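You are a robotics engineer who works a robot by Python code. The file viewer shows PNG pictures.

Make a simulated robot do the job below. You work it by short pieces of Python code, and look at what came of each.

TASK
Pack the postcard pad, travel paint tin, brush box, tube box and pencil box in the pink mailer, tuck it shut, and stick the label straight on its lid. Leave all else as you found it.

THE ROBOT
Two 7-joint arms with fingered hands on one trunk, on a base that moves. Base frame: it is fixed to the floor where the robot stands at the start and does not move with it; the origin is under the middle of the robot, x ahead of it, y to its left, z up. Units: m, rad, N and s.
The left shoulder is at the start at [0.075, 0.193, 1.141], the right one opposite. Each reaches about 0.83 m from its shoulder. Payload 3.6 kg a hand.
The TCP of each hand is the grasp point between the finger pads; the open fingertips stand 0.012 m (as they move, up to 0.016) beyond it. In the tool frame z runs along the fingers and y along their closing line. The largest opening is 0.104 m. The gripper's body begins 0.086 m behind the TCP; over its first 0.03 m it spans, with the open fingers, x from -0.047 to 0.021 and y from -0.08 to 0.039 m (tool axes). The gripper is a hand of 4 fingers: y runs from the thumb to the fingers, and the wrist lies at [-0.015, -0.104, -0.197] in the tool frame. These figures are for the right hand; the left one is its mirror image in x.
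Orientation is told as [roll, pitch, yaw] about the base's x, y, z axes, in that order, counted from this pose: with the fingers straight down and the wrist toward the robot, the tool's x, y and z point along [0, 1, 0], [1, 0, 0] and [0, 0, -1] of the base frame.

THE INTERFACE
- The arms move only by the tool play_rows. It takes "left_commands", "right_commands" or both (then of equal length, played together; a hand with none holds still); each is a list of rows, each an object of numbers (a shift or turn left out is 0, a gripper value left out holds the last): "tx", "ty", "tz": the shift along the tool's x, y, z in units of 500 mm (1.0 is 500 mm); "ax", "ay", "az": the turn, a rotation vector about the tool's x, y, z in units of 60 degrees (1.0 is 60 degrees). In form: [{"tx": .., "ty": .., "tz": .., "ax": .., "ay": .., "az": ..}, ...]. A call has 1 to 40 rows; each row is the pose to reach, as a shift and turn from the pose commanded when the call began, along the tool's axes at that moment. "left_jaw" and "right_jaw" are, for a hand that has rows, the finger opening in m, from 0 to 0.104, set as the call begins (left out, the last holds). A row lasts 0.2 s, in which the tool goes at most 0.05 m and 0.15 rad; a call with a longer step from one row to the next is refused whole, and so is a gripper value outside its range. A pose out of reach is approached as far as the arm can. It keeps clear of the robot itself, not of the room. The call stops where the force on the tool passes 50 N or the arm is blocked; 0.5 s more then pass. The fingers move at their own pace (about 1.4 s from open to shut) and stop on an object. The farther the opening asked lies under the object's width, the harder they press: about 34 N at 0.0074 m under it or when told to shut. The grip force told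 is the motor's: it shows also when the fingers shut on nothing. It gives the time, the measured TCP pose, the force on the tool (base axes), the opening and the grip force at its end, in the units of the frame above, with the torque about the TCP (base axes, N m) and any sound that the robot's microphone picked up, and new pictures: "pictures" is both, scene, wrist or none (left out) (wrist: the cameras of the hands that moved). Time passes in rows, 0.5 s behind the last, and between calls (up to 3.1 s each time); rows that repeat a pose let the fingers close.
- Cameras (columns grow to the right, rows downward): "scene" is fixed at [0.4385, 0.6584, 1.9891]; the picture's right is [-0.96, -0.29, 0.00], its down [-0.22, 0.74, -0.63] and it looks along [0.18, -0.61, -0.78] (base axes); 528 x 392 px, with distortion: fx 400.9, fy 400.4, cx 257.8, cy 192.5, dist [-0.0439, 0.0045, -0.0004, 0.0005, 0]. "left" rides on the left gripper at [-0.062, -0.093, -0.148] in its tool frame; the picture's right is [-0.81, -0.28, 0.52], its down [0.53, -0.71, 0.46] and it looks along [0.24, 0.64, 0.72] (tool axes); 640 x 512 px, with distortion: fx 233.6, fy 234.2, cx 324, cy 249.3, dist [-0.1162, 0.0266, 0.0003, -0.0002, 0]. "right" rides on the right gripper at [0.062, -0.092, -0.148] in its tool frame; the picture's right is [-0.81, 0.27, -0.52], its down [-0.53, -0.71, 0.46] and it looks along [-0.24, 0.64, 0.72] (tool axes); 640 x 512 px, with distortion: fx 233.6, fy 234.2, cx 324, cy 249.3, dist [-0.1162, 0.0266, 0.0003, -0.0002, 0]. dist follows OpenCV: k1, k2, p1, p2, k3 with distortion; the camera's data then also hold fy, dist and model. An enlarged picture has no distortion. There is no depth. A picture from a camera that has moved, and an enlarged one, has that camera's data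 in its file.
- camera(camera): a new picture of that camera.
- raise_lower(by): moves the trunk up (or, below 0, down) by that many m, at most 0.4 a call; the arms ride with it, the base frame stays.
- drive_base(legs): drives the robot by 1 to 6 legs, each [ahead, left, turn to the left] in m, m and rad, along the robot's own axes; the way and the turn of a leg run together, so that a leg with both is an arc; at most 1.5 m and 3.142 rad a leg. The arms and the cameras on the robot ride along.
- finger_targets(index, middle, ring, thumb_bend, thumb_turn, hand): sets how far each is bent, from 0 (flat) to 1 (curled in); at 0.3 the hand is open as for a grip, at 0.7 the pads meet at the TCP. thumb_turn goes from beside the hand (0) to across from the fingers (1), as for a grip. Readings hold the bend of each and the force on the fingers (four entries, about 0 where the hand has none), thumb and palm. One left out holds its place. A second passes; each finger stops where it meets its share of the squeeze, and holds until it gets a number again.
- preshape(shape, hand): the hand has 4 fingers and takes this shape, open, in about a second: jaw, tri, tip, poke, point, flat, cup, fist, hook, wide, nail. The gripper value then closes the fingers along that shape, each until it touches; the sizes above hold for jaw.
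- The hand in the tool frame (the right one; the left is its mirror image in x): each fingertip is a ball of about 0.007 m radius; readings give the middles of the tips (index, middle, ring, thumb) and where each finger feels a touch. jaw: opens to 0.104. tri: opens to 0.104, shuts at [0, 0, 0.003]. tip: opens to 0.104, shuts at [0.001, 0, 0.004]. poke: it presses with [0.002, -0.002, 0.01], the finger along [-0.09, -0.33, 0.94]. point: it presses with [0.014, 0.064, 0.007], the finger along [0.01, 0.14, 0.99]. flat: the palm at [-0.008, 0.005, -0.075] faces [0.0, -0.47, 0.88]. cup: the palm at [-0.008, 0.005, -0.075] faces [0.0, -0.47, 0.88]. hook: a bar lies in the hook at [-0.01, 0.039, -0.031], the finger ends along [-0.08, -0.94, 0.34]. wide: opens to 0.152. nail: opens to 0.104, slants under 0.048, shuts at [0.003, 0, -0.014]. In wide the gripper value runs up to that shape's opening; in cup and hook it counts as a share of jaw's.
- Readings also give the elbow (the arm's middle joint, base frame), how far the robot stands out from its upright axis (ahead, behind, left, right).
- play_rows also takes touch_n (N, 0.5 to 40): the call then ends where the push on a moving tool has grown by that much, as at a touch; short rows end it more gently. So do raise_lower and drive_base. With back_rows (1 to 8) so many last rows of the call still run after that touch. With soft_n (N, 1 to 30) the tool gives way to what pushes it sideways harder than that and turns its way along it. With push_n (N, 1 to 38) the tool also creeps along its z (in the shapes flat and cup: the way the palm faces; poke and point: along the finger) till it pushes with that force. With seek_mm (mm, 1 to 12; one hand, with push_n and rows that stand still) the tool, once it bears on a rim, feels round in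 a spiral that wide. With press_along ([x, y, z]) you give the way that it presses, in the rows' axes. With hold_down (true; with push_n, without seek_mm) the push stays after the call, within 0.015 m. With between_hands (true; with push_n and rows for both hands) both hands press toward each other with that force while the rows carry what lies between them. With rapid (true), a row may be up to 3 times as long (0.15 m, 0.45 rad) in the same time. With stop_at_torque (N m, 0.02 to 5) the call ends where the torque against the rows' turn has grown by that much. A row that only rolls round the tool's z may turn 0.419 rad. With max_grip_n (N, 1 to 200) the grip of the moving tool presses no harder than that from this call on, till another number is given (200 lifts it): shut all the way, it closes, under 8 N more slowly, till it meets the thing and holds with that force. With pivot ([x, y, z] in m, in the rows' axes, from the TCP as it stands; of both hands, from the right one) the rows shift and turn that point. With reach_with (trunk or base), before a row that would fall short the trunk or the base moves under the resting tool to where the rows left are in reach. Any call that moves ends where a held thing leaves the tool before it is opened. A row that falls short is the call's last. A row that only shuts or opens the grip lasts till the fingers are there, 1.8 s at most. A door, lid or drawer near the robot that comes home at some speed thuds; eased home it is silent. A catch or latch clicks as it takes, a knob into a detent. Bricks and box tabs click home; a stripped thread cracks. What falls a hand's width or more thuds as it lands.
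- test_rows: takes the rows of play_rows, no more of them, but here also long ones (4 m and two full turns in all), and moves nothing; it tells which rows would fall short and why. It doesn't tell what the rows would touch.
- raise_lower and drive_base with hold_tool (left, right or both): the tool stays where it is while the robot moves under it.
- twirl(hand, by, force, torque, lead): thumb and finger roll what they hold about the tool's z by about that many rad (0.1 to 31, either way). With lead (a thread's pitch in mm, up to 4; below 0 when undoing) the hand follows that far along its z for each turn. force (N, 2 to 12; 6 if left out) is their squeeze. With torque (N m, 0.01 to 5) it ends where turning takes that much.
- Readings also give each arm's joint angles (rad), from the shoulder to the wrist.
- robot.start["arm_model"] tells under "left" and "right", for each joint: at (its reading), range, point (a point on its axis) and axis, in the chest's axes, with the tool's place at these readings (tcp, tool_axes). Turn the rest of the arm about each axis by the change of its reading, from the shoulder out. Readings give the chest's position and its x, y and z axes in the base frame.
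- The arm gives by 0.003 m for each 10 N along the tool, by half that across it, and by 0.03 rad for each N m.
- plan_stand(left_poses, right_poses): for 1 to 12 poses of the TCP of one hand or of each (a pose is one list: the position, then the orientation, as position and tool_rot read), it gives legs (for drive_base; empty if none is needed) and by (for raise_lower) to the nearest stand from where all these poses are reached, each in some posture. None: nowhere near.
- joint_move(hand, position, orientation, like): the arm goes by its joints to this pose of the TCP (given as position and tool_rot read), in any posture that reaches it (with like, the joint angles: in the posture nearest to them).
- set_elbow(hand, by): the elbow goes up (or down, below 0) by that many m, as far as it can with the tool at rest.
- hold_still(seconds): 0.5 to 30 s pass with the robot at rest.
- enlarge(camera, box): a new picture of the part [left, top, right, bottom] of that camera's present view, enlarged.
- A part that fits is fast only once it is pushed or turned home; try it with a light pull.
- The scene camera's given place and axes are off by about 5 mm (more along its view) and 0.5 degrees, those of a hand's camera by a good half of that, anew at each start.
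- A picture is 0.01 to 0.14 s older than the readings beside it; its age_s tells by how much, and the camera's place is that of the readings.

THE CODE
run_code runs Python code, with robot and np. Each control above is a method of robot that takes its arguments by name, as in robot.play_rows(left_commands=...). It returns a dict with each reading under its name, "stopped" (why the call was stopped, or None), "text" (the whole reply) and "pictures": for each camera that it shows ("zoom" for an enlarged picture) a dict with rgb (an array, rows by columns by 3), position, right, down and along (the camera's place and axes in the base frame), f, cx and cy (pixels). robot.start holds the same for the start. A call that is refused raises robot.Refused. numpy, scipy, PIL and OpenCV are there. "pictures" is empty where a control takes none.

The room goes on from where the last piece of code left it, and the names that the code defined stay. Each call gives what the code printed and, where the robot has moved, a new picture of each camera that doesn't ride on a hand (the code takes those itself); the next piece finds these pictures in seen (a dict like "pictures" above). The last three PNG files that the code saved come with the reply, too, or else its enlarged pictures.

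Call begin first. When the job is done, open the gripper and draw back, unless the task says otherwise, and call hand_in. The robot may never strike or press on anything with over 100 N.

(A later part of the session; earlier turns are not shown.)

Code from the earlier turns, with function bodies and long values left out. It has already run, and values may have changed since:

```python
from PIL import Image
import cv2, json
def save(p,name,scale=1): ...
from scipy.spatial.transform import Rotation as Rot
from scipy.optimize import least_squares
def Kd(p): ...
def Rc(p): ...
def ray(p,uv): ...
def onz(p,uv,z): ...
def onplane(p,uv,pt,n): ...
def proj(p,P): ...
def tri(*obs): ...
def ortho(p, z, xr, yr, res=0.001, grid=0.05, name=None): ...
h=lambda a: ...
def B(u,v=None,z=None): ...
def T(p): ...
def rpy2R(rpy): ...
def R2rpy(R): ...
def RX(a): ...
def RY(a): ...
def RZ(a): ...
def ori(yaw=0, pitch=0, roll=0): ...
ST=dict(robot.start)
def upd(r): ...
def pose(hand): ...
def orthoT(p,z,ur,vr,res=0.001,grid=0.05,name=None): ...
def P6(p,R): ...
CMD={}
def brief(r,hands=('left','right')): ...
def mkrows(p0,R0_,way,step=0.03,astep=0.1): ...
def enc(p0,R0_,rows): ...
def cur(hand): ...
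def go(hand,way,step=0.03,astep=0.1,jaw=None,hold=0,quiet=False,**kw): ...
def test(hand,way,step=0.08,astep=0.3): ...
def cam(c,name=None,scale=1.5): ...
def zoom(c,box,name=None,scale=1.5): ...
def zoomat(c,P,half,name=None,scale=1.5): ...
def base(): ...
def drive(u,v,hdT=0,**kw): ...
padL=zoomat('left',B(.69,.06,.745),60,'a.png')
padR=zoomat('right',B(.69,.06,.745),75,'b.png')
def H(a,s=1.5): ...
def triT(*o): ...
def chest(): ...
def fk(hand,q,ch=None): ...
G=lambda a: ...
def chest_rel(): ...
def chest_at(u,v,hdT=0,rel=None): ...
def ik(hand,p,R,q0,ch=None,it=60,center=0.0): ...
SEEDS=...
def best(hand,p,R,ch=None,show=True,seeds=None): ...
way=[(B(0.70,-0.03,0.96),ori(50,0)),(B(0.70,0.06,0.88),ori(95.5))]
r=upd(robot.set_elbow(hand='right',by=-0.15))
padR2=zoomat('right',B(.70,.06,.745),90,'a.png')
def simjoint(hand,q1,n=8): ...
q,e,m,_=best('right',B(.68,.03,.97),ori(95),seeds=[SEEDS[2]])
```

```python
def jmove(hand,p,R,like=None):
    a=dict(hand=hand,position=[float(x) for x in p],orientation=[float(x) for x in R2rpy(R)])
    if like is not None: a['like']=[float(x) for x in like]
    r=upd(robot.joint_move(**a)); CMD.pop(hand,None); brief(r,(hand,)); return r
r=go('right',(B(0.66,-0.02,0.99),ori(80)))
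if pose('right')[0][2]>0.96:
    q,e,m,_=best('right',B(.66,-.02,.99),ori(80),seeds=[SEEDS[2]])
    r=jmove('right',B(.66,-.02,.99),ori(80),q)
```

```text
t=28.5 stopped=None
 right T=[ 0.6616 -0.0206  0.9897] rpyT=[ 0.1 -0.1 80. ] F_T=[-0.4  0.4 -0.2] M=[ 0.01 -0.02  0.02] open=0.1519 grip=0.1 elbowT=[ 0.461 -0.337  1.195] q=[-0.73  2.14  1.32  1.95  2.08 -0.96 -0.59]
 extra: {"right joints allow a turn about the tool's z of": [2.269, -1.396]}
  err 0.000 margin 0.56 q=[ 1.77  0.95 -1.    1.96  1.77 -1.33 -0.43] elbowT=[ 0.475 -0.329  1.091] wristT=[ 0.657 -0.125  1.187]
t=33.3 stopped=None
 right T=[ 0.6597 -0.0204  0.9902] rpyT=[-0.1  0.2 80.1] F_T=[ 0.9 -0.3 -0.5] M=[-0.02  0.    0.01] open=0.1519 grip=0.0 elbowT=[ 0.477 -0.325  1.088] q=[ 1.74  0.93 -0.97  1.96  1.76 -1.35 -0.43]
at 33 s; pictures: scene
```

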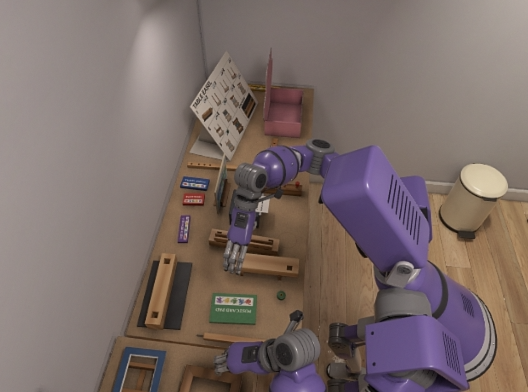

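```python
VR=[]
def toolof(p,hand):
    return pose(hand)
def grab(hand,P,half):
    z=zoomat(hand,P,half); z['hand']=hand; return z
PC=B(.696,.06,.746)
VR.append(grab('right',PC,70))
for p,R in [((0.74,0.04,0.88),ori(60,-20)),((0.70,0.0,0.88),ori(30,0)),((0.72,0.0,0.86),ori(70,0,20)),((0.72,0.08,0.86),ori(110,10,-10)),((0.696,0.06,0.83),ori(95))]:
    r=go('right',(B(p),R),hold=2,quiet=True)
    print(T(pose('right')[0]),np.round(r['right_joint angles'],2),T(r['right_elbow']))
    VR.append(grab('right',PC,90))
Image.fromarray(np.vstack([np.hstack([cv2.resize(v['rgb'],(400,320)) for v in VR[:3]]),np.hstack([cv2.resize(v['rgb'],(400,320)) for v in VR[3:]])])).save('a.png')
```

```text
[0.7395 0.0391 0.8793] [ 1.49  0.82 -1.12  2.02  0.88 -0.91  0.02] [ 0.4754 -0.3003  1.0177]
[0.7003 0.0005 0.8799] [ 1.46  0.84 -1.03  2.11  0.87 -1.27  0.61] [ 0.4684 -0.3074  1.0212]
[0.7216 0.0016 0.8603] [ 1.32  0.86 -0.89  1.66  1.82 -0.94 -0.78] [ 0.4495 -0.3121  1.001 ]
[0.7199 0.0803 0.8606] [ 1.76  0.28 -1.2   1.09  1.74 -1.61 -1.06] [ 0.5695 -0.1515  1.0506]
[0.6978 0.0619 0.8291] [ 1.55  0.61 -1.15  1.6   1.61 -1.21 -0.84] [ 0.5169 -0.2456  1.0121]
at 43 s; pictures: scene, a.png
```

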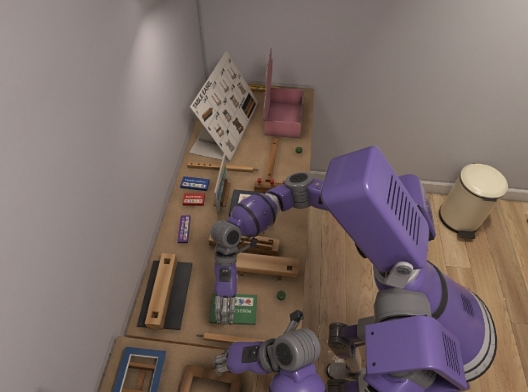

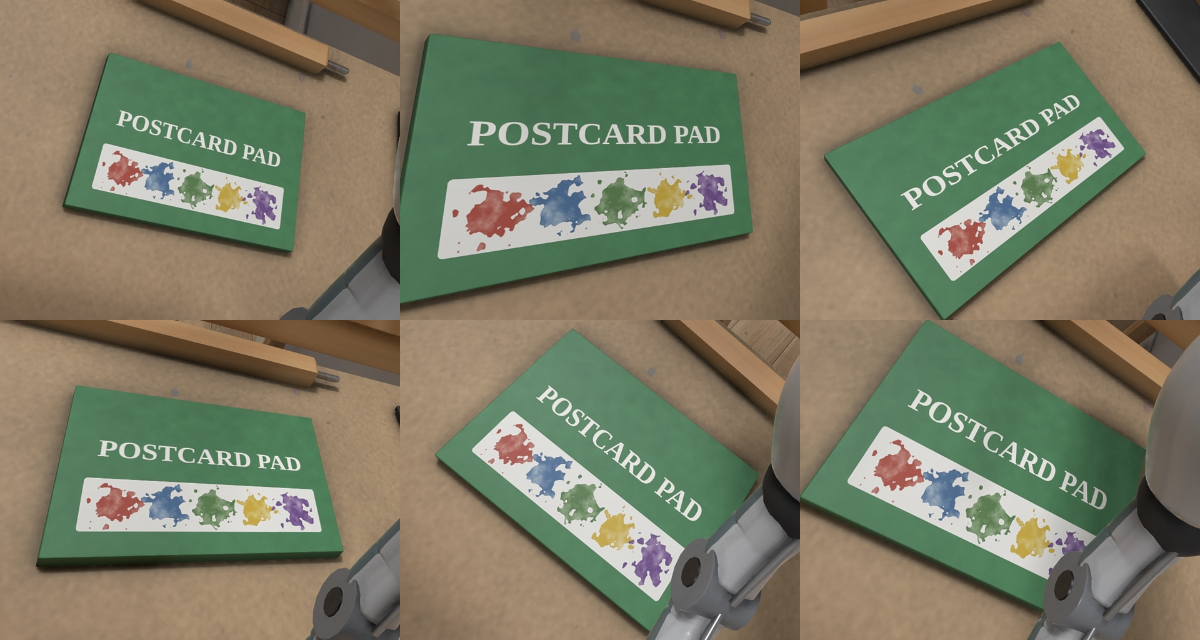

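```python
def corr(p,x):
    q=dict(p); R=Rc(p); R2=R@Rot.from_rotvec(x[3:6]).as_matrix()
    q['position']=np.array(p['position'])+R@x[:3]; q['right'],q['down'],q['along']=R2.T; return q
def planar_tracks(views,z,ur,vr,res=0.0003,ref=0,mask=None):
    sift=cv2.SIFT_create(); ims=[cv2.cvtColor(orthoT(v,z,ur,vr,res,0),cv2.COLOR_RGB2GRAY) for v in views]
    kd=[sift.detectAndCompute(i,None) for i in ims]
    def w(pt): return B(ur[1]-pt[1]*res,vr[1]-pt[0]*res,z)
    Hs=[]
    for i,(k,d) in enumerate(kd):
        if i==ref: Hs.append(np.eye(3)); continue
        ms=[m for m,n in cv2.BFMatcher().knnMatch(kd[ref][1],d,k=2) if m.distance<0.75*n.distance]
        a=np.float32([kd[ref][0][m.queryIdx].pt for m in ms]);b=np.float32([k[m.trainIdx].pt for m in ms])
        A,inl=cv2.estimateAffine2D(a,b,ransacReprojThreshold=1.5); Hs.append(np.vstack([A,[0,0,1]])); print(i,len(ms),inl.sum(),end='; ')
    return Hs,w,ims
views=VR+[padR2,padR]
Hs,w,ims=planar_tracks(views,0.746,(0.61,0.785),(-0.005,0.125),ref=2)
cp=[(x,y) for x in (170,360) for y in (100,290,480)]
obs=[[proj(v,w((Hm@np.array([*c,1]))[:2]))[0] for c in cp] for v,Hm in zip(views,Hs)]
def resid(x,views=views,obs=obs):
    P=x[7:].reshape(-1,2); P=np.c_[P,np.full(len(P),x[6])]; out=[]
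    for v,o in zip(views,obs):
        q=corr(v,x); d=np.linalg.norm(P-q['position'],axis=1)[:,None]
        out.append(((proj(q,P)-np.array(o))*d/v['f']).ravel()/0.0007)
    out.append(x[:3]/0.003); out.append(x[3:6]/0.005)
    return np.concatenate(out)
x0=np.r_[np.zeros(6),0.746,np.array([w(c)[:2] for c in cp]).ravel()]
s=least_squares(resid,x0,x_scale=0.001); print('\n',s.x[:7],np.sqrt(np.mean(resid(x0)[:-6]**2))*0.7,np.sqrt(np.mean(s.fun[:-6]**2))*0.7)
print(np.sqrt(np.diag(np.linalg.inv(s.jac.T@s.jac)))[:7])
print((s.fun[:-6].reshape(len(views),-1,2).mean(1)*0.7).round(2))
CAL={'right':s.x[:6].copy(),'left':np.zeros(6)}
for a,b,c in [((142,333),(432,184),(794,299)),((497,731),(63,340),(336,29)),((846,399),(537,571),(64,395))]:
    print(T(onz(corr(padR2,CAL['right']),H(c),s.x[6])),T(onz(corr(padR,CAL['right']),H(b),s.x[6])))
```

```text
0 457 428; 1 458 411; 3 487 456; 4 432 387; 5 364 315; 6 490 449; 7 236 191; 
 [-0.0024 -0.0013 -0.0051  0.0001  0.007  -0.0036  0.7471] 1.8326854129292733 0.5249885631701762
[0.0005 0.0006 0.0005 0.0012 0.0013 0.0009 0.0006]
[[ 0.85  0.77]
 [-0.3  -0.39]
 [-0.12  0.17]
 [ 0.78 -0.02]
 [-0.15 -0.39]
 [-0.49 -0.38]
 [-0.46  0.38]
 [-0.04 -0.02]]
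[0.7644 0.1175 0.7471] [0.7625 0.1149 0.7471]
[0.6156 0.1045 0.7471] [0.6156 0.1028 0.7471]
[0.6239 0.0034 0.7471] [0.6247 0.0038 0.7471]
at 43 s; pictures: none, as the robot has not moved
```

```python
_cam,_zoom=cam,zoom
def cam(c,name=None,scale=1.5):
    p=robot.camera(camera=c)['pictures'][c]
    if name: save(p,name,scale)
    q=corr(p,CAL[c]) if c in CAL else p; q['raw']={k:v for k,v in p.items() if k!='rgb'}; return q
def zoom(c,box,name=None,scale=1.5):
    p=robot.enlarge(camera=c,box=[int(round(b)) for b in box])['pictures']['zoom']
    if name: save(p,name,scale)
    q=corr(p,CAL[c]) if c in CAL else p; q['raw']={k:v for k,v in p.items() if k!='rgb'}; return q
def tips(hand):
    p,R=pose(hand); return T(p+np.array(ST[hand+'_fingertips'])@R.T)
Rp=ori(94.9)
Pp=B(0.694,0.060,0.775)+Rp@np.array([0.005,0,0])
r=go('right',(Pp,Rp),jaw=0.114,hold=3)
print(r['right_fingertips']); print(tips('right'))
zz=zoomat('right',PC,130,'a.png')
zs=zoom('scene',[195,275,275,335],'b.png',1.6)
```

```text
t=44.4 stopped=None
 right T=[0.691  0.0602 0.7747] rpyT=[ 0.  -0.3 94.9] F_T=[0.5 0.1 0.3] M=[0.   0.01 0.02] open=0.1150 grip=0.1 elbowT=[ 0.506 -0.246  0.988] q=[ 1.46  0.6  -1.17  1.54  1.56 -1.14 -0.92]
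 extra: {'left_mean force': [-0.09, -0.13, -0.02], 'right_mean force': [0.02, 0.08, -0.27], "right joints allow a turn about the tool's z of": [2.269, -2.269]}
[[0.0064, 0.0634, -0.0001], [-0.0115, 0.0628, 0.001], [-0.0277, 0.0643, -0.0029], [0.001, -0.0618, 0.0]]
[[ 0.6793  0.1229  0.7752]
 [ 0.6972  0.1238  0.7741]
 [ 0.7132  0.1266  0.778 ]
 [ 0.6953 -0.0014  0.7743]]
at 44 s; pictures: scene, a.png, b.png
```

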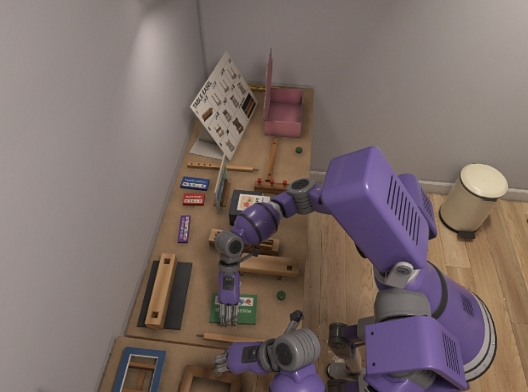

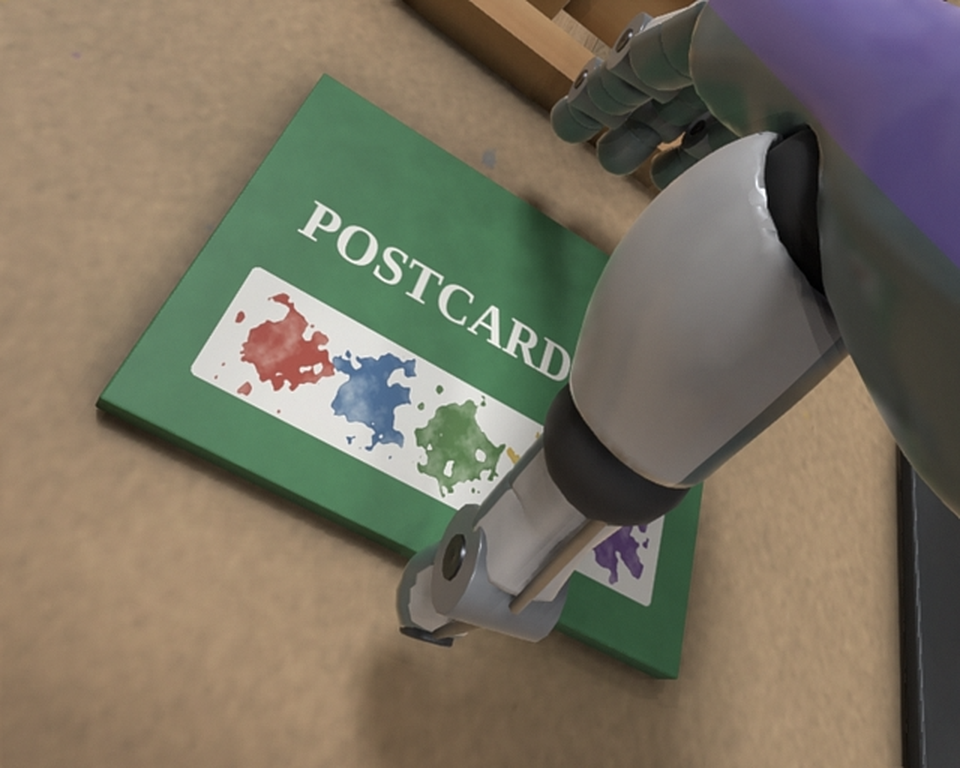

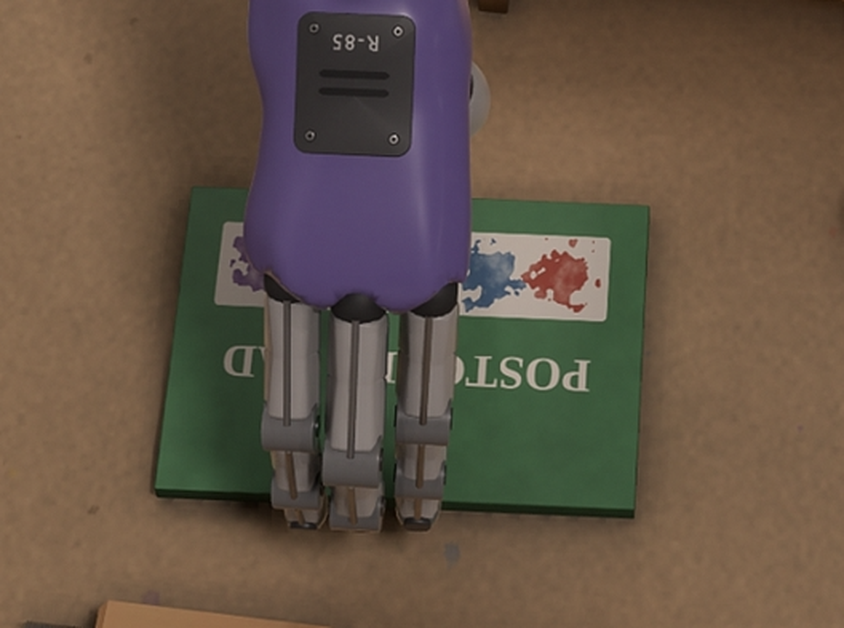

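```python
def rel(hand,d,R=None):
    p,R0_=cur(hand); return (p+B(d),R0_ if R is None else R)
def fing(hand):
    print(' tips',tips(hand).round(4).tolist(),'ff',ST[hand+'_finger forces'],'bend',ST[hand+'_bend'])
r=go('right',rel('right',(0,0,-0.018)),step=0.01)
r=go('right',rel('right',(0,0,-0.016)),step=0.002,touch_n=2)
fing('right')
zz=zoomat('right',PC,130,'a.png')
```

```text
t=45.2 stopped=None
 right T=[0.689  0.0604 0.7558] rpyT=[ 0.  -0.3 94.9] F_T=[ 0.2  0.8 -0.5] M=[ 0.01 -0.01 -0.04] open=0.1147 grip=0.1 elbowT=[ 0.499 -0.238  0.977] q=[ 1.43  0.58 -1.17  1.51  1.55 -1.11 -0.95]
 extra: {"right joints allow a turn about the tool's z of": [2.443, -2.269]}
t=47.0 stopped=stopped in row 6 (right hand): the force on the tool changed by as much as was asked; the commanded pose now lies on the row's line, as far along as the tool got
 right T=[0.6894 0.0613 0.7482] rpyT=[ 0.  -0.3 94.8] F_T=[-0.3 -0.   0.6] M=[ 0.02 -0.01 -0.01] open=0.1147 grip=0.0 elbowT=[ 0.501 -0.238  0.975] q=[ 1.42  0.57 -1.17  1.49  1.55 -1.1  -0.98]
 extra: {'right_touch': [None, [-0.0077, 0.0665, 0.009], None, None], "right joints allow a turn about the tool's z of": [2.443, -2.269], 'stopped in row 6 (right hand)': "the force on the tool changed by as much as was asked; the commanded pose now lies on the row's line, as far along as the tool got"}
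 tips [[0.6782, 0.1244, 0.7488], [0.6953, 0.1262, 0.7477], [0.7114, 0.1279, 0.7502], [0.6948, -0.0036, 0.7485]] ff [0.1, 0.5, 0.0, 0.0, 0.0, 0.0] bend [0.28, 0.27, 0.27, 0.17, 0.97]
at 47 s; pictures: scene, a.png
```

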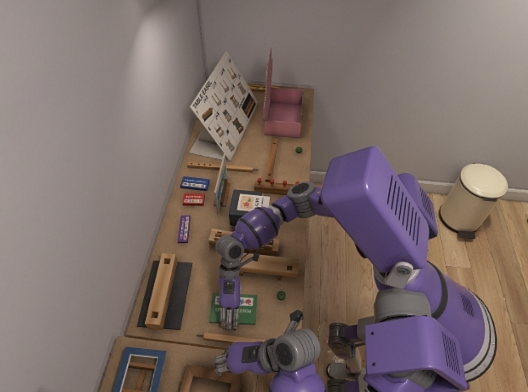

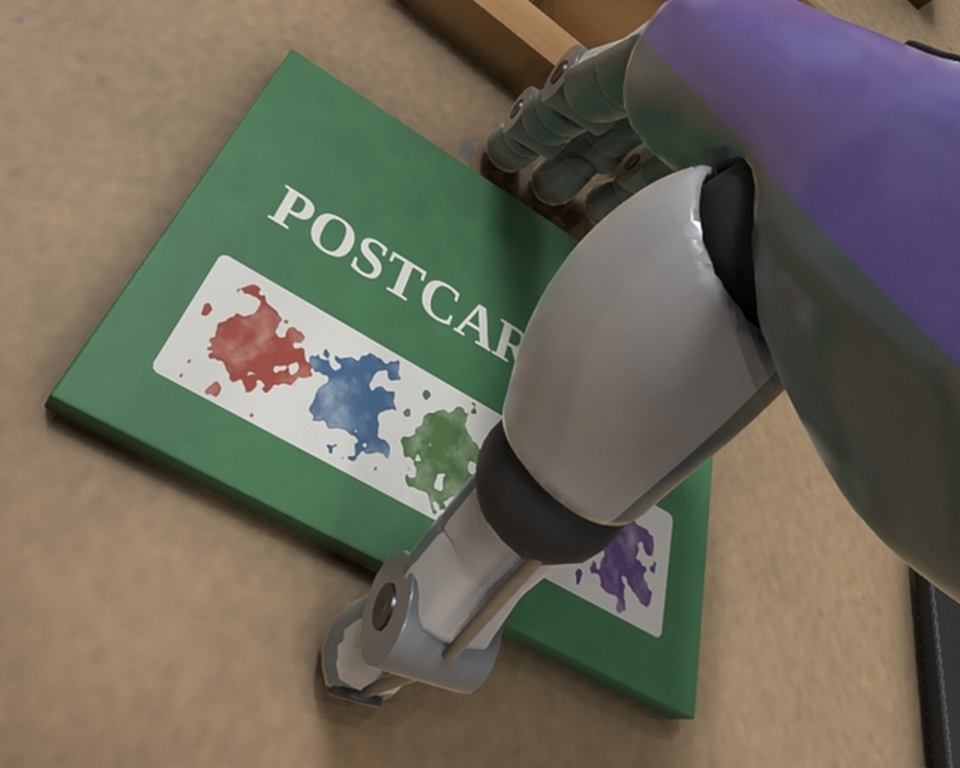

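```python
r=go('right',rel('right',(0,0,0.001)),jaw=0.085,hold=5,max_grip_n=15)
fing('right')
r=go('right',rel('right',(0,0,0.03)),step=0.006,hold=2)
fing('right')
zz=zoomat('right',PC,130,'a.png')
zs=zoom('scene',[195,275,275,335],'b.png',1.6)
```

```text
t=49.0 stopped=None
 right T=[0.6895 0.0607 0.752 ] rpyT=[-0.1 -0.1 95. ] F_T=[0.1 1.4 4.8] M=[-0.08 -0.06  0.02] open=0.0898 grip=15.3 elbowT=[ 0.502 -0.238  0.975] q=[ 1.42  0.58 -1.17  1.5   1.54 -1.11 -0.96]
 extra: {'left_mean force': [0.08, -0.1, 0.23], 'right_mean force': [-0.37, 1.49, 4.6], 'right_touch': [[0.0053, 0.0457, 0.0029], [-0.0106, 0.0481, 0.0056], [-0.0279, 0.0462, 0.0028], [0.0004, -0.0543, 0.0031]], "right joints allow a turn about the tool's z of": [2.443, -2.269]}
 tips [[0.6791, 0.1108, 0.748], [0.6952, 0.1125, 0.7479], [0.7135, 0.1138, 0.7511], [0.6945, 0.0025, 0.7497]] ff [10.0, 6.1, 1.6, 0.0, 14.8, 0.1] bend [0.37, 0.36, 0.37, 0.33, 0.98]
t=50.5 stopped=stopped in row 6 (right hand): the held thing left the tool; the commanded pose is now the measured one
 right T=[0.6892 0.0607 0.7724] rpyT=[ 0.1 -0.3 94.9] F_T=[ 0.8 -0.5 -0.4] M=[0.04 0.03 0.  ] open=0.0842 grip=0.1 elbowT=[ 0.501 -0.243  0.984] q=[ 1.44  0.59 -1.15  1.55  1.55 -1.14 -0.92]
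 extra: {"right joints allow a turn about the tool's z of": [2.269, -2.269], 'stopped in row 6 (right hand)': 'the held thing left the tool; the commanded pose is now the measured one'}
 tips [[0.6792, 0.1095, 0.7684], [0.6959, 0.1118, 0.7682], [0.713, 0.113, 0.7732], [0.6934, 0.0108, 0.7691]] ff [0.0, 0.1, 0.0, 0.0, 0.1, 0.1] bend [0.37, 0.37, 0.38, 0.38, 0.99]
at 51 s; pictures: scene, a.png, b.png
```

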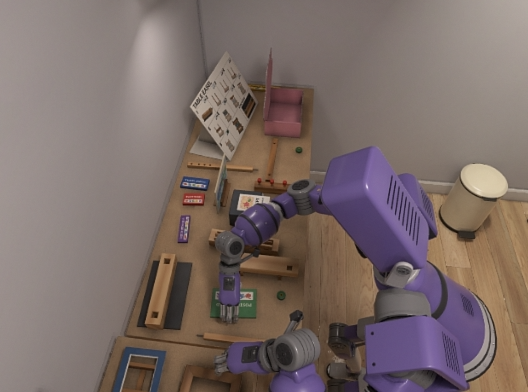

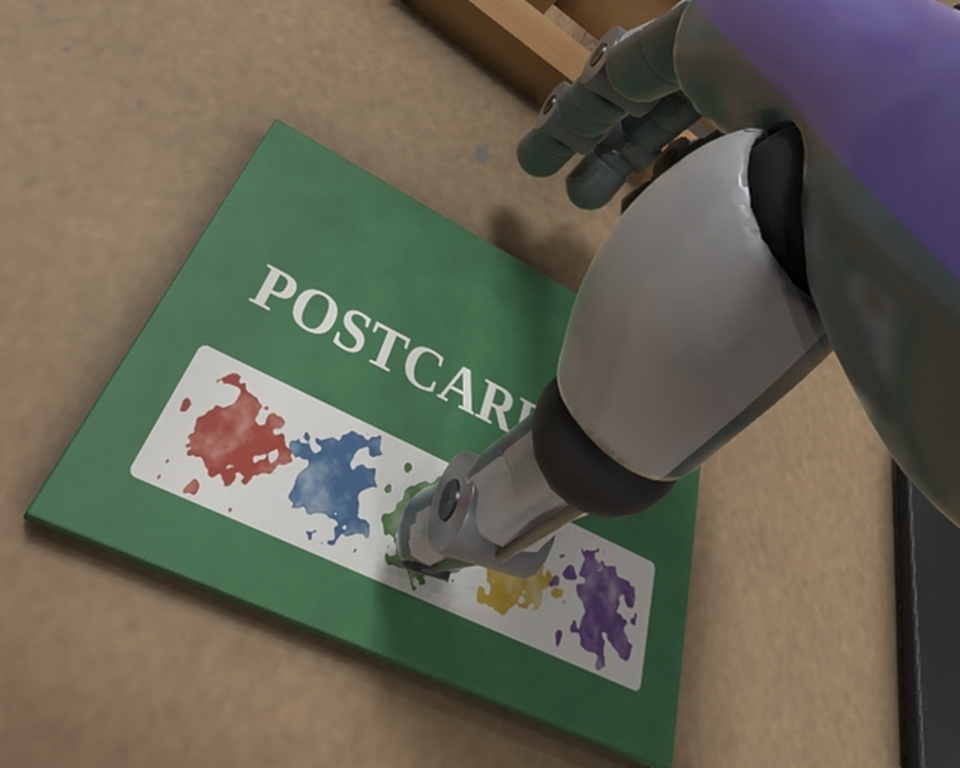

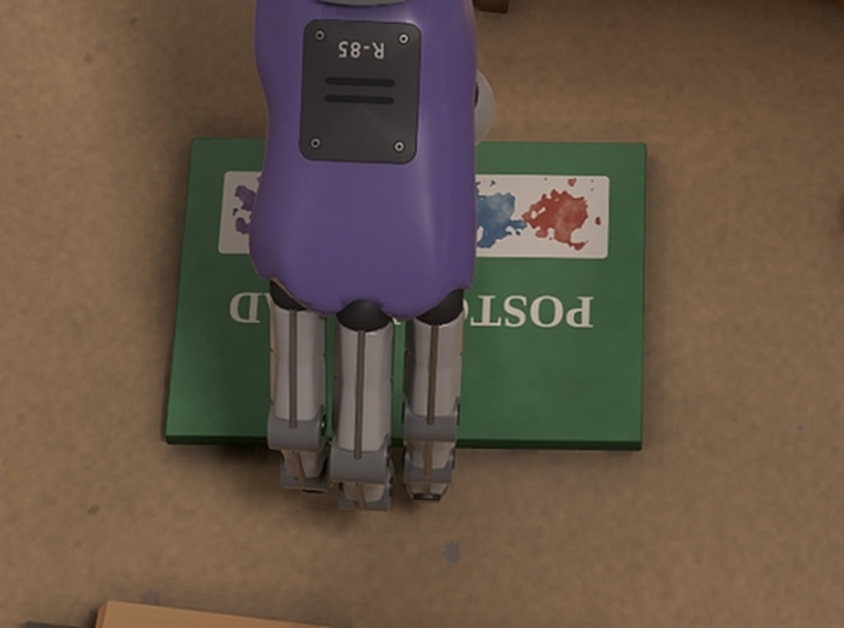

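```python
r=go('right',(B(0.69,0.04,0.80),ori(93)),jaw=0.114,hold=2)
zz=zoomat('right',B(.694,.04,.747),120)
orthoT(zz,0.748,(0.59,0.80),(-0.05,0.13),0.00025,0.02,'a.png');
```

```text
t=51.6 stopped=None
 right T=[0.6906 0.0399 0.8003] rpyT=[ 0.   0.1 92.9] F_T=[ 0.3 -0.6 -0.3] M=[0.   0.   0.01] open=0.1112 grip=0.0 elbowT=[ 0.499 -0.259  0.999] q=[ 1.47  0.66 -1.12  1.62  1.57 -1.18 -0.87]
 extra: {'left_mean force': [-0.02, -0.28, 0.11], 'right_mean force': [0.09, -0.5, 0.15], "right joints allow a turn about the tool's z of": [2.269, -2.443]}
at 52 s; pictures: scene, a.png
```

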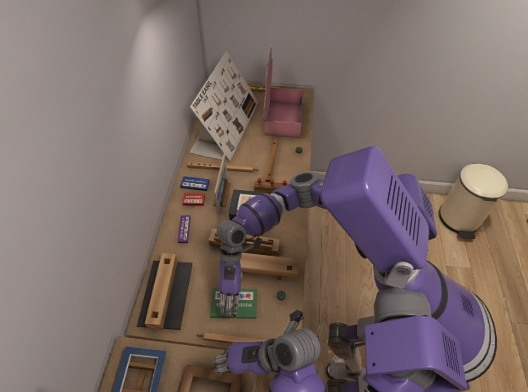

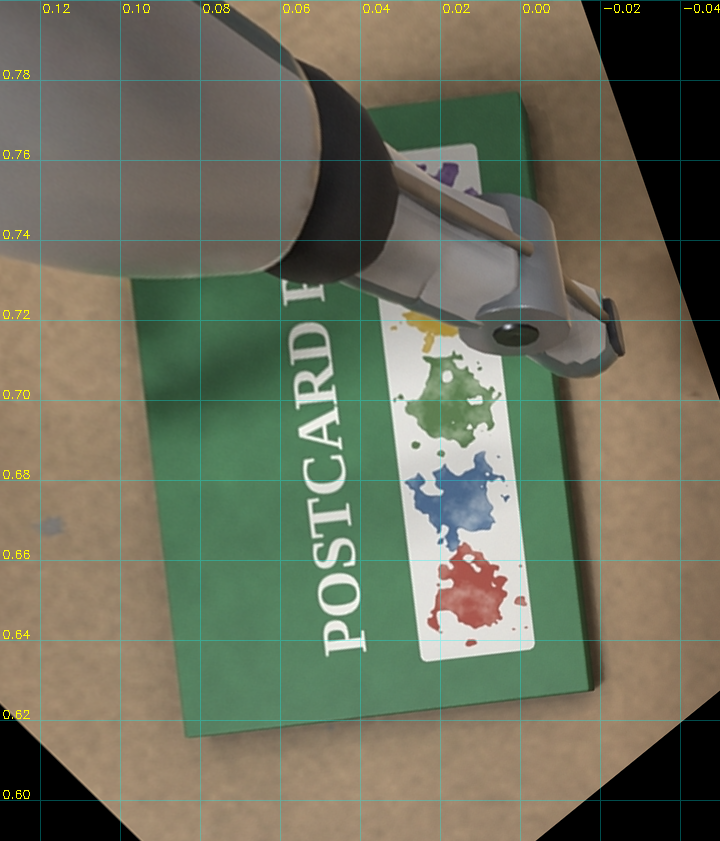

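```python
Rp=ori(96.8,0,1.5)
Pp=B(0.6964,0.042,0.757)+Rp@np.array([0.004,0,0])
r=go('right',(Pp,Rp),step=0.012,hold=1)
r=go('right',rel('right',(0,0,-0.014)),step=0.002,touch_n=4)
fing('right')
r=go('right',rel('right',(0,0,0)),jaw=0.088,hold=9,max_grip_n=6,push_n=10)
fing('right')
zz=zoomat('right',B(.694,.03,.747),130,'a.png')
```

```text
t=52.7 stopped=None
 right T=[0.6925 0.0405 0.7578] rpyT=[-0.2 -1.4 96.5] F_T=[-0.1 -0.1 -0.2] M=[ 0.02  0.05 -0.01] open=0.1112 grip=0.0 elbowT=[ 0.494 -0.25   0.978] q=[ 1.4   0.61 -1.12  1.5   1.59 -1.15 -1.05]
 extra: {"right joints allow a turn about the tool's z of": [3.142, -2.269]}
t=54.9 stopped=stopped in row 7 (right hand): the force on the tool changed by as much as was asked; the commanded pose now lies on the row's line, as far along as the tool got
 right T=[0.6932 0.0406 0.7489] rpyT=[-0.4 -1.3 96.5] F_T=[ 0.2 -0.8  2.2] M=[ 0.07 -0.    0.  ] open=0.1137 grip=0.0 elbowT=[ 0.495 -0.241  0.973] q=[ 1.39  0.6  -1.12  1.47  1.58 -1.14 -1.07]
 extra: {'right_touch': [None, [-0.0065, 0.0666, 0.0088], None, [-0.0002, -0.0651, 0.0055]], "right joints allow a turn about the tool's z of": [2.618, -2.269], 'stopped in row 7 (right hand)': "the force on the tool changed by as much as was asked; the commanded pose now lies on the row's line, as far along as the tool got"}
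 tips [[0.6802, 0.1044, 0.7506], [0.6978, 0.1047, 0.7484], [0.7144, 0.1086, 0.7534], [0.7004, -0.0227, 0.749]] ff [0.0, 1.5, 0.1, 0.1, 0.6, 0.1] bend [0.27, 0.27, 0.27, 0.18, 0.97]
t=57.6 stopped=None
 right T=[0.693  0.0413 0.7497] rpyT=[-0.7 -1.7 96.4] F_T=[-0.   0.4  9.9] M=[ 0.06 -0.04 -0.03] open=0.0964 grip=6.4 elbowT=[ 0.494 -0.244  0.972] q=[ 1.39  0.6  -1.12  1.48  1.58 -1.13 -1.07]
 extra: {'left_mean force': [-0.09, 0.08, 0.1], 'right_mean force': [0.1, 0.19, 10.21], 'right_touch': [[0.0057, 0.0466, 0.0033], [-0.008, 0.0602, 0.0102], [-0.0281, 0.0469, 0.0021], [0.0003, -0.055, 0.0034]], "right joints allow a turn about the tool's z of": [2.618, -2.269]}
 tips [[0.6815, 0.0928, 0.7469], [0.6986, 0.0992, 0.7483], [0.7154, 0.0971, 0.7516], [0.6997, -0.0187, 0.7458]] ff [5.1, 5.5, 1.2, 0.0, 8.7, 0.1] bend [0.36, 0.32, 0.36, 0.26, 0.97]
at 58 s; pictures: scene, a.png
```

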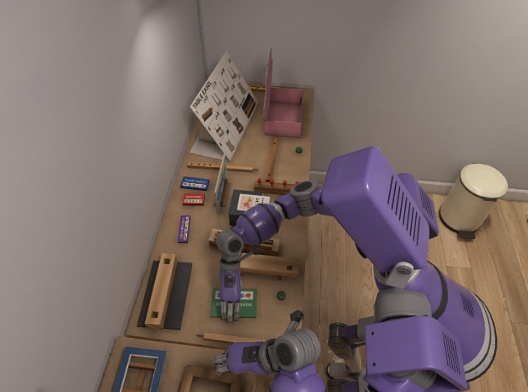

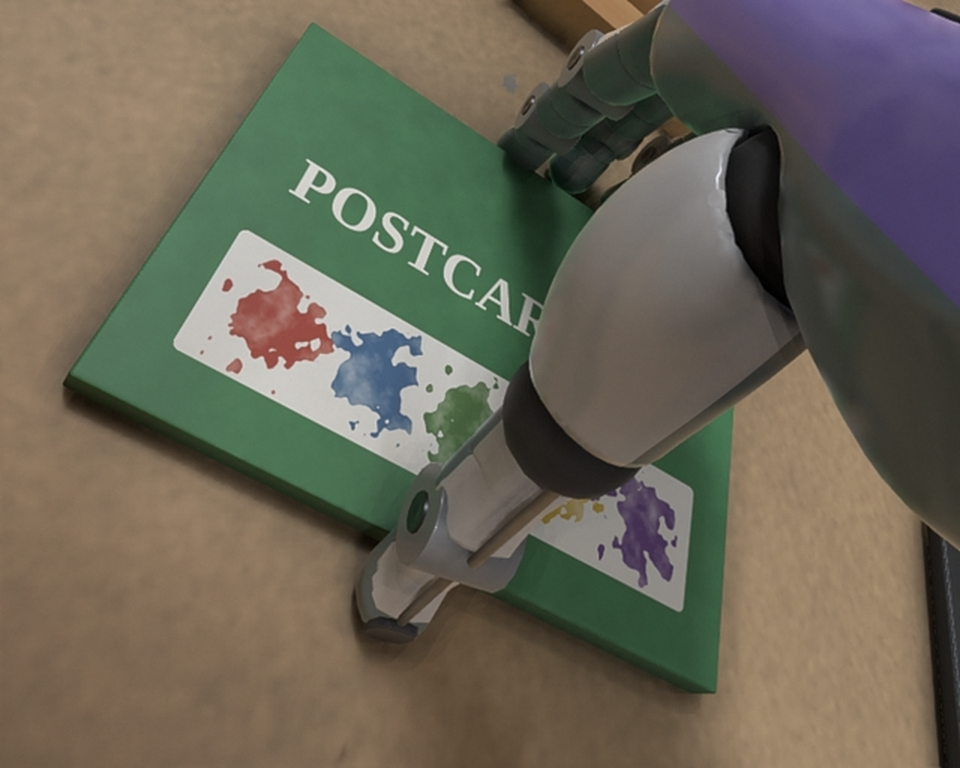

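```python
r=go('right',rel('right',(0,0,0.006)),step=0.0015,hold=3)
fing('right')
if not r['stopped']:
    r=go('right',rel('right',(0,0,0.015)),step=0.004,hold=5)
    fing('right')
zz=zoomat('right',B(.694,.03,.757),130,'a.png')
```

```text
t=59.1 stopped=None
 right T=[0.6922 0.0398 0.7509] rpyT=[-0.3 -1.3 96.4] F_T=[-0.2  0.8  0. ] M=[-0.02 -0.02  0.  ] open=0.0963 grip=5.7 elbowT=[ 0.493 -0.243  0.974] q=[ 1.4   0.61 -1.12  1.48  1.58 -1.14 -1.06]
 extra: {'left_mean force': [-0.34, -0.06, 0.03], 'right_mean force': [0.08, 0.23, -0.44], 'right_touch': [[0.0059, 0.0462, 0.0029], None, [-0.0289, 0.0469, 0.0019], [0.0015, -0.0522, 0.0006]], "right joints allow a turn about the tool's z of": [3.142, -2.269]}
 tips [[0.6807, 0.0913, 0.7479], [0.6973, 0.0968, 0.7485], [0.7147, 0.0957, 0.7523], [0.6978, -0.0192, 0.7467]] ff [4.9, 0.1, 1.5, 0.0, 6.0, 0.0] bend [0.36, 0.33, 0.36, 0.32, 0.97]
  off target by 0.0093
t=60.4 stopped=stopped in row 5 (right hand): the held thing left the tool; the commanded pose is now the measured one
 right T=[0.6923 0.0412 0.7614] rpyT=[-0.3 -1.3 96.4] F_T=[-0.2  0.2  0.7] M=[ 0.02 -0.01 -0.01] open=0.0892 grip=6.8 elbowT=[ 0.494 -0.247  0.977] q=[ 1.4   0.61 -1.11  1.5   1.58 -1.16 -1.04]
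 extra: {'right_touch': [None, None, None, [0.0005, -0.0456, 0.0124]], "right joints allow a turn about the tool's z of": [2.443, -2.269], 'stopped in row 5 (right hand)': 'the held thing left the tool; the commanded pose is now the measured one'}
 tips [[0.6814, 0.0866, 0.7571], [0.697, 0.0936, 0.759], [0.7152, 0.0932, 0.7616], [0.6973, -0.0031, 0.7557]] ff [0.0, 0.0, 0.0, 0.1, 0.4, 0.0] bend [0.4, 0.35, 0.37, 0.35, 0.98]
at 60 s; pictures: scene, a.png
```

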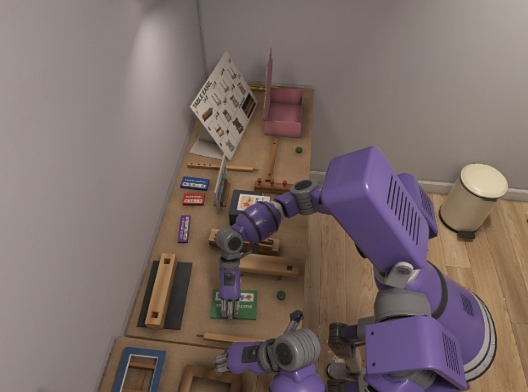

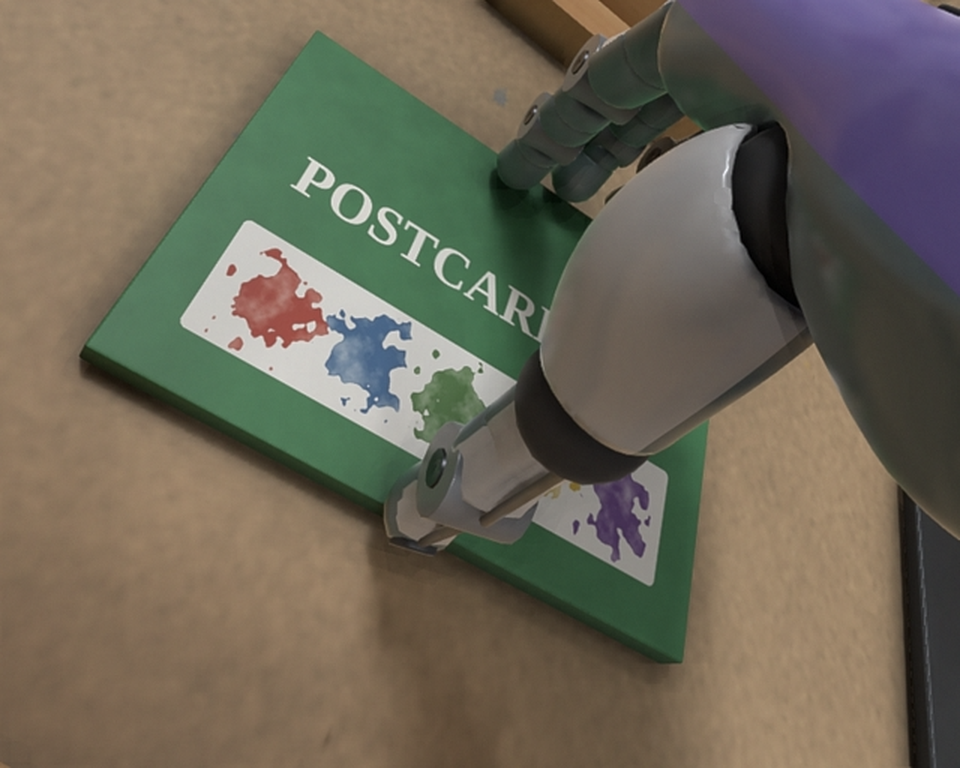

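```python
r=go('right',[rel('right',(0,0,0.03)),(B(0.62,0.05,0.86),ori(75))],jaw=0.07,hold=2)
W1=zoomat('right',B(.58,.08,.745),170)
orthoT(W1,0.74,(0.42,0.80),(-0.06,0.22),0.0004,0.02,'a.png');
orthoT(W1,0.755,(0.42,0.80),(-0.06,0.22),0.0004,0.02,'b.png');
```

```text
t=62.0 stopped=None
 right T=[0.6206 0.0499 0.8599] rpyT=[-0.5  0.1 75.2] F_T=[-0.4  0.2  0. ] M=[ 0.01 -0.   -0.04] open=0.0723 grip=0.1 elbowT=[ 0.466 -0.301  1.005] q=[ 1.42  0.83 -1.06  2.13  1.28 -1.14 -0.18]
 extra: {'left_mean force': [0.35, 0.53, -0.12], 'right_mean force': [-0.66, -0.14, 0.26], "right joints allow a turn about the tool's z of": [2.618, -3.142]}
at 62 s; pictures: scene, a.png, b.png
```

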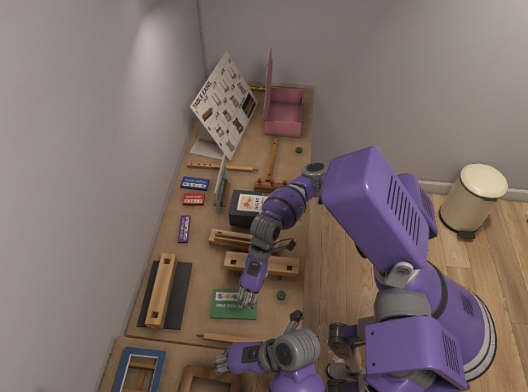

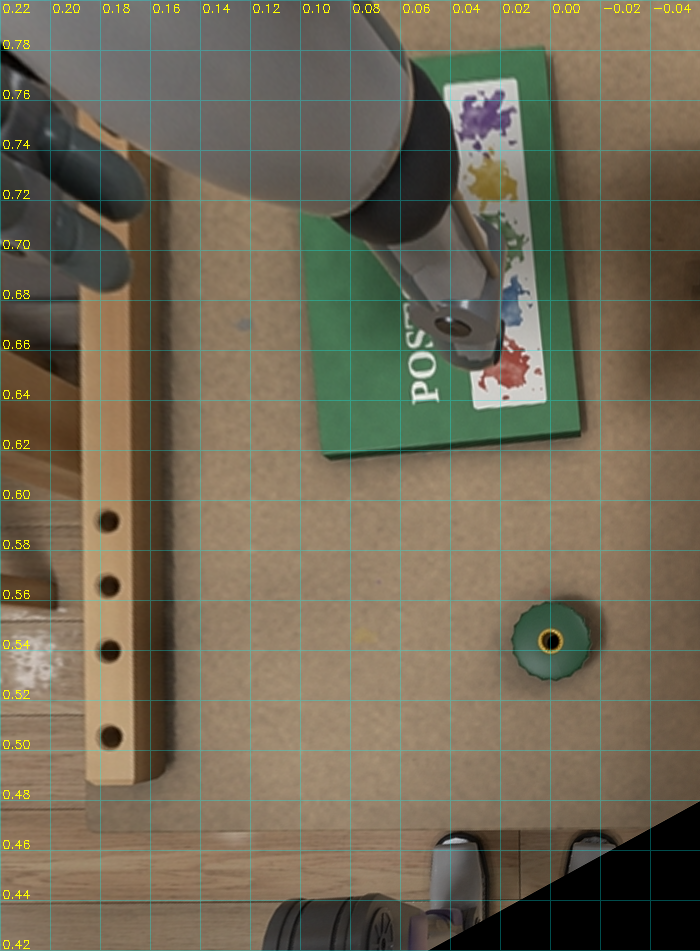

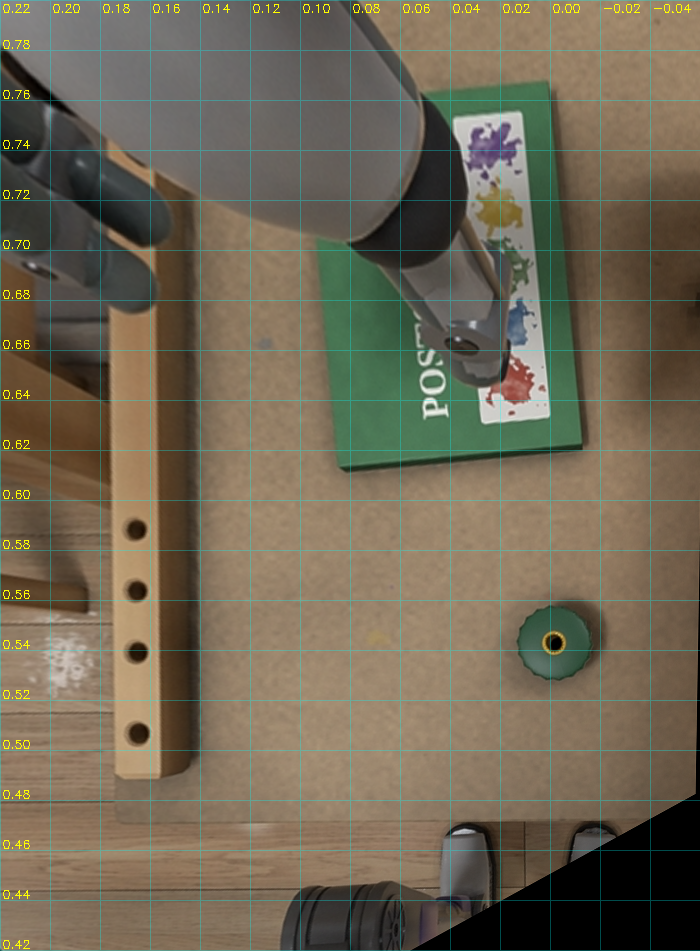

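```python
print([T(onz(W1,proj(W1,B(*a))[0],0.748)) for a in [(0.78-0.0*0,0.003,0.74)]])
# pad top corners from the z=0.74 ortho picture
cs=[T(onz(W1,proj(W1,B(0.80-r_*0.0004,0.22-c_*0.0004,0.74))[0],0.748)) for c_,r_ in [(324,455),(580,431),(544,46)]]
print(cs); pcn=(cs[0]+cs[2])/2; pyaw=np.degrees(np.arctan2(cs[2][1]-cs[1][1],cs[2][0]-cs[1][0])); print(pcn,pyaw)
Rp=ori(90+pyaw,0,1.0); off=RZ(pyaw)@np.array([0.025,0,0])
best('right',B(0.505,0.078,0.757),ori(90))
r=go('right',(B(pcn+off+[0,0,0.025]),Rp),jaw=0.06,hold=1)
r=go('right',rel('right',(0,0,-0.02)),step=0.002,touch_n=3); fing('right')
```

```text
[array([0.7726, 0.0022, 0.748 ])]
[array([0.6154, 0.087 , 0.748 ]), array([ 0.6247, -0.0124,  0.748 ]), array([0.7742, 0.0016, 0.748 ])]
[0.6948 0.0443 0.748 ] 5.341994391487224
  err 0.000 margin 0.27 q=[ 0.91  0.73 -0.96  2.25  1.   -1.19 -0.44] elbowT=[ 0.387 -0.281  0.916] wristT=[ 0.52  -0.026  0.954]
t=63.6 stopped=None
 right T=[0.7199 0.0466 0.7729] rpyT=[-0.1 -1.  95.5] F_T=[ 0.6  0.9 -0.3] M=[ 0.02  0.01 -0.01] open=0.0596 grip=0.1 elbowT=[ 0.513 -0.231  0.984] q=[ 1.46  0.54 -1.1   1.38  1.6  -1.2  -1.07]
 extra: {"right joints allow a turn about the tool's z of": [2.443, -2.094]}
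t=65.8 stopped=stopped in row 9 (right hand): the force on the tool changed by as much as was asked; the commanded pose now lies on the row's line, as far along as the tool got
 right T=[0.72   0.0472 0.7605] rpyT=[-0.2 -0.9 95.5] F_T=[ 0.  -0.5  0.5] M=[-0.02 -0.04 -0.01] open=0.0596 grip=0.1 elbowT=[ 0.508 -0.227  0.98 ] q=[ 1.44  0.53 -1.11  1.36  1.59 -1.18 -1.09]
 extra: {'right_touch': [None, None, None, [0.0037, -0.0426, 0.0116]], "right joints allow a turn about the tool's z of": [2.618, -1.92], 'stopped in row 9 (right hand)': "the force on the tool changed by as much as was asked; the commanded pose now lies on the row's line, as far along as the tool got"}
 tips [[0.7107, 0.0838, 0.7567], [0.7276, 0.0851, 0.7573], [0.7437, 0.0874, 0.7603], [0.7234, 0.009, 0.7567]] ff [0.1, 0.1, 0.0, 0.0, 0.4, 0.0] bend [0.47, 0.47, 0.46, 0.47, 0.99]
at 66 s; pictures: scene
```

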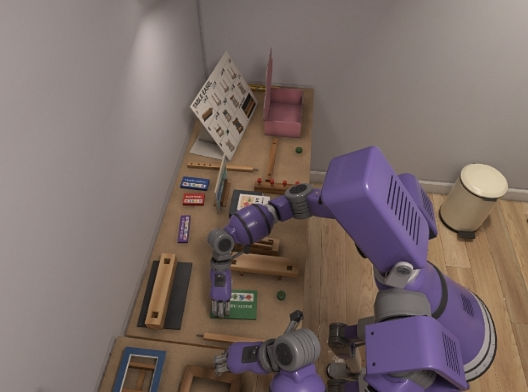

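```python
r=go('right',rel('right',(0,0,0)),hold=4,push_n=5); fing('right')
p,_=cur('right'); z=T(p)[2]
r=go('right',[(B(0.665+0.025,0.078,z),ori(90,0,1.0))],step=0.005,astep=0.02,push_n=5); fing('right')
W1=zoomat('right',B(.62,.08,.745),150)
orthoT(W1,0.748,(0.42,0.80),(-0.06,0.22),0.0004,0.02,'a.png');
```

```text
t=66.9 stopped=None
 right T=[0.7205 0.0468 0.7597] rpyT=[-0.3 -0.7 95.5] F_T=[-0.9  0.3  4.3] M=[-0.19  0.01 -0.02] open=0.0595 grip=0.0 elbowT=[ 0.508 -0.227  0.98 ] q=[ 1.44  0.53 -1.11  1.36  1.59 -1.18 -1.09]
 extra: {'left_mean force': [-0.09, 0.01, 0.34], 'right_mean force': [-0.5, 0.02, 4.38], 'right_touch': [None, None, None, [0.0044, -0.0421, 0.0118]], "right joints allow a turn about the tool's z of": [2.618, -1.92]}
 tips [[0.7112, 0.0834, 0.7557], [0.728, 0.0847, 0.7564], [0.7441, 0.087, 0.7594], [0.7239, 0.0086, 0.756]] ff [0.0, 0.1, 0.0, 0.0, 4.3, 0.0] bend [0.47, 0.47, 0.46, 0.47, 1.0]
t=69.2 stopped=None
 right T=[0.6899 0.0788 0.761 ] rpyT=[-0.1 -1.  90. ] F_T=[ 0.5 -0.8  4.6] M=[-0.23 -0.03  0.02] open=0.0593 grip=0.1 elbowT=[ 0.502 -0.236  0.968] q=[ 1.4   0.56 -1.13  1.55  1.46 -1.09 -0.83]
 extra: {'right_touch': [None, None, None, [0.0045, -0.0409, 0.0107]], "right joints allow a turn about the tool's z of": [2.793, -2.269]}
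 tips [[0.6841, 0.1161, 0.7572], [0.701, 0.1158, 0.7578], [0.7173, 0.1166, 0.7608], [0.6889, 0.0414, 0.758]] ff [0.0, 0.0, 0.1, 0.1, 4.4, 0.0] bend [0.47, 0.47, 0.46, 0.48, 0.99]
at 69 s; pictures: scene, a.png
```

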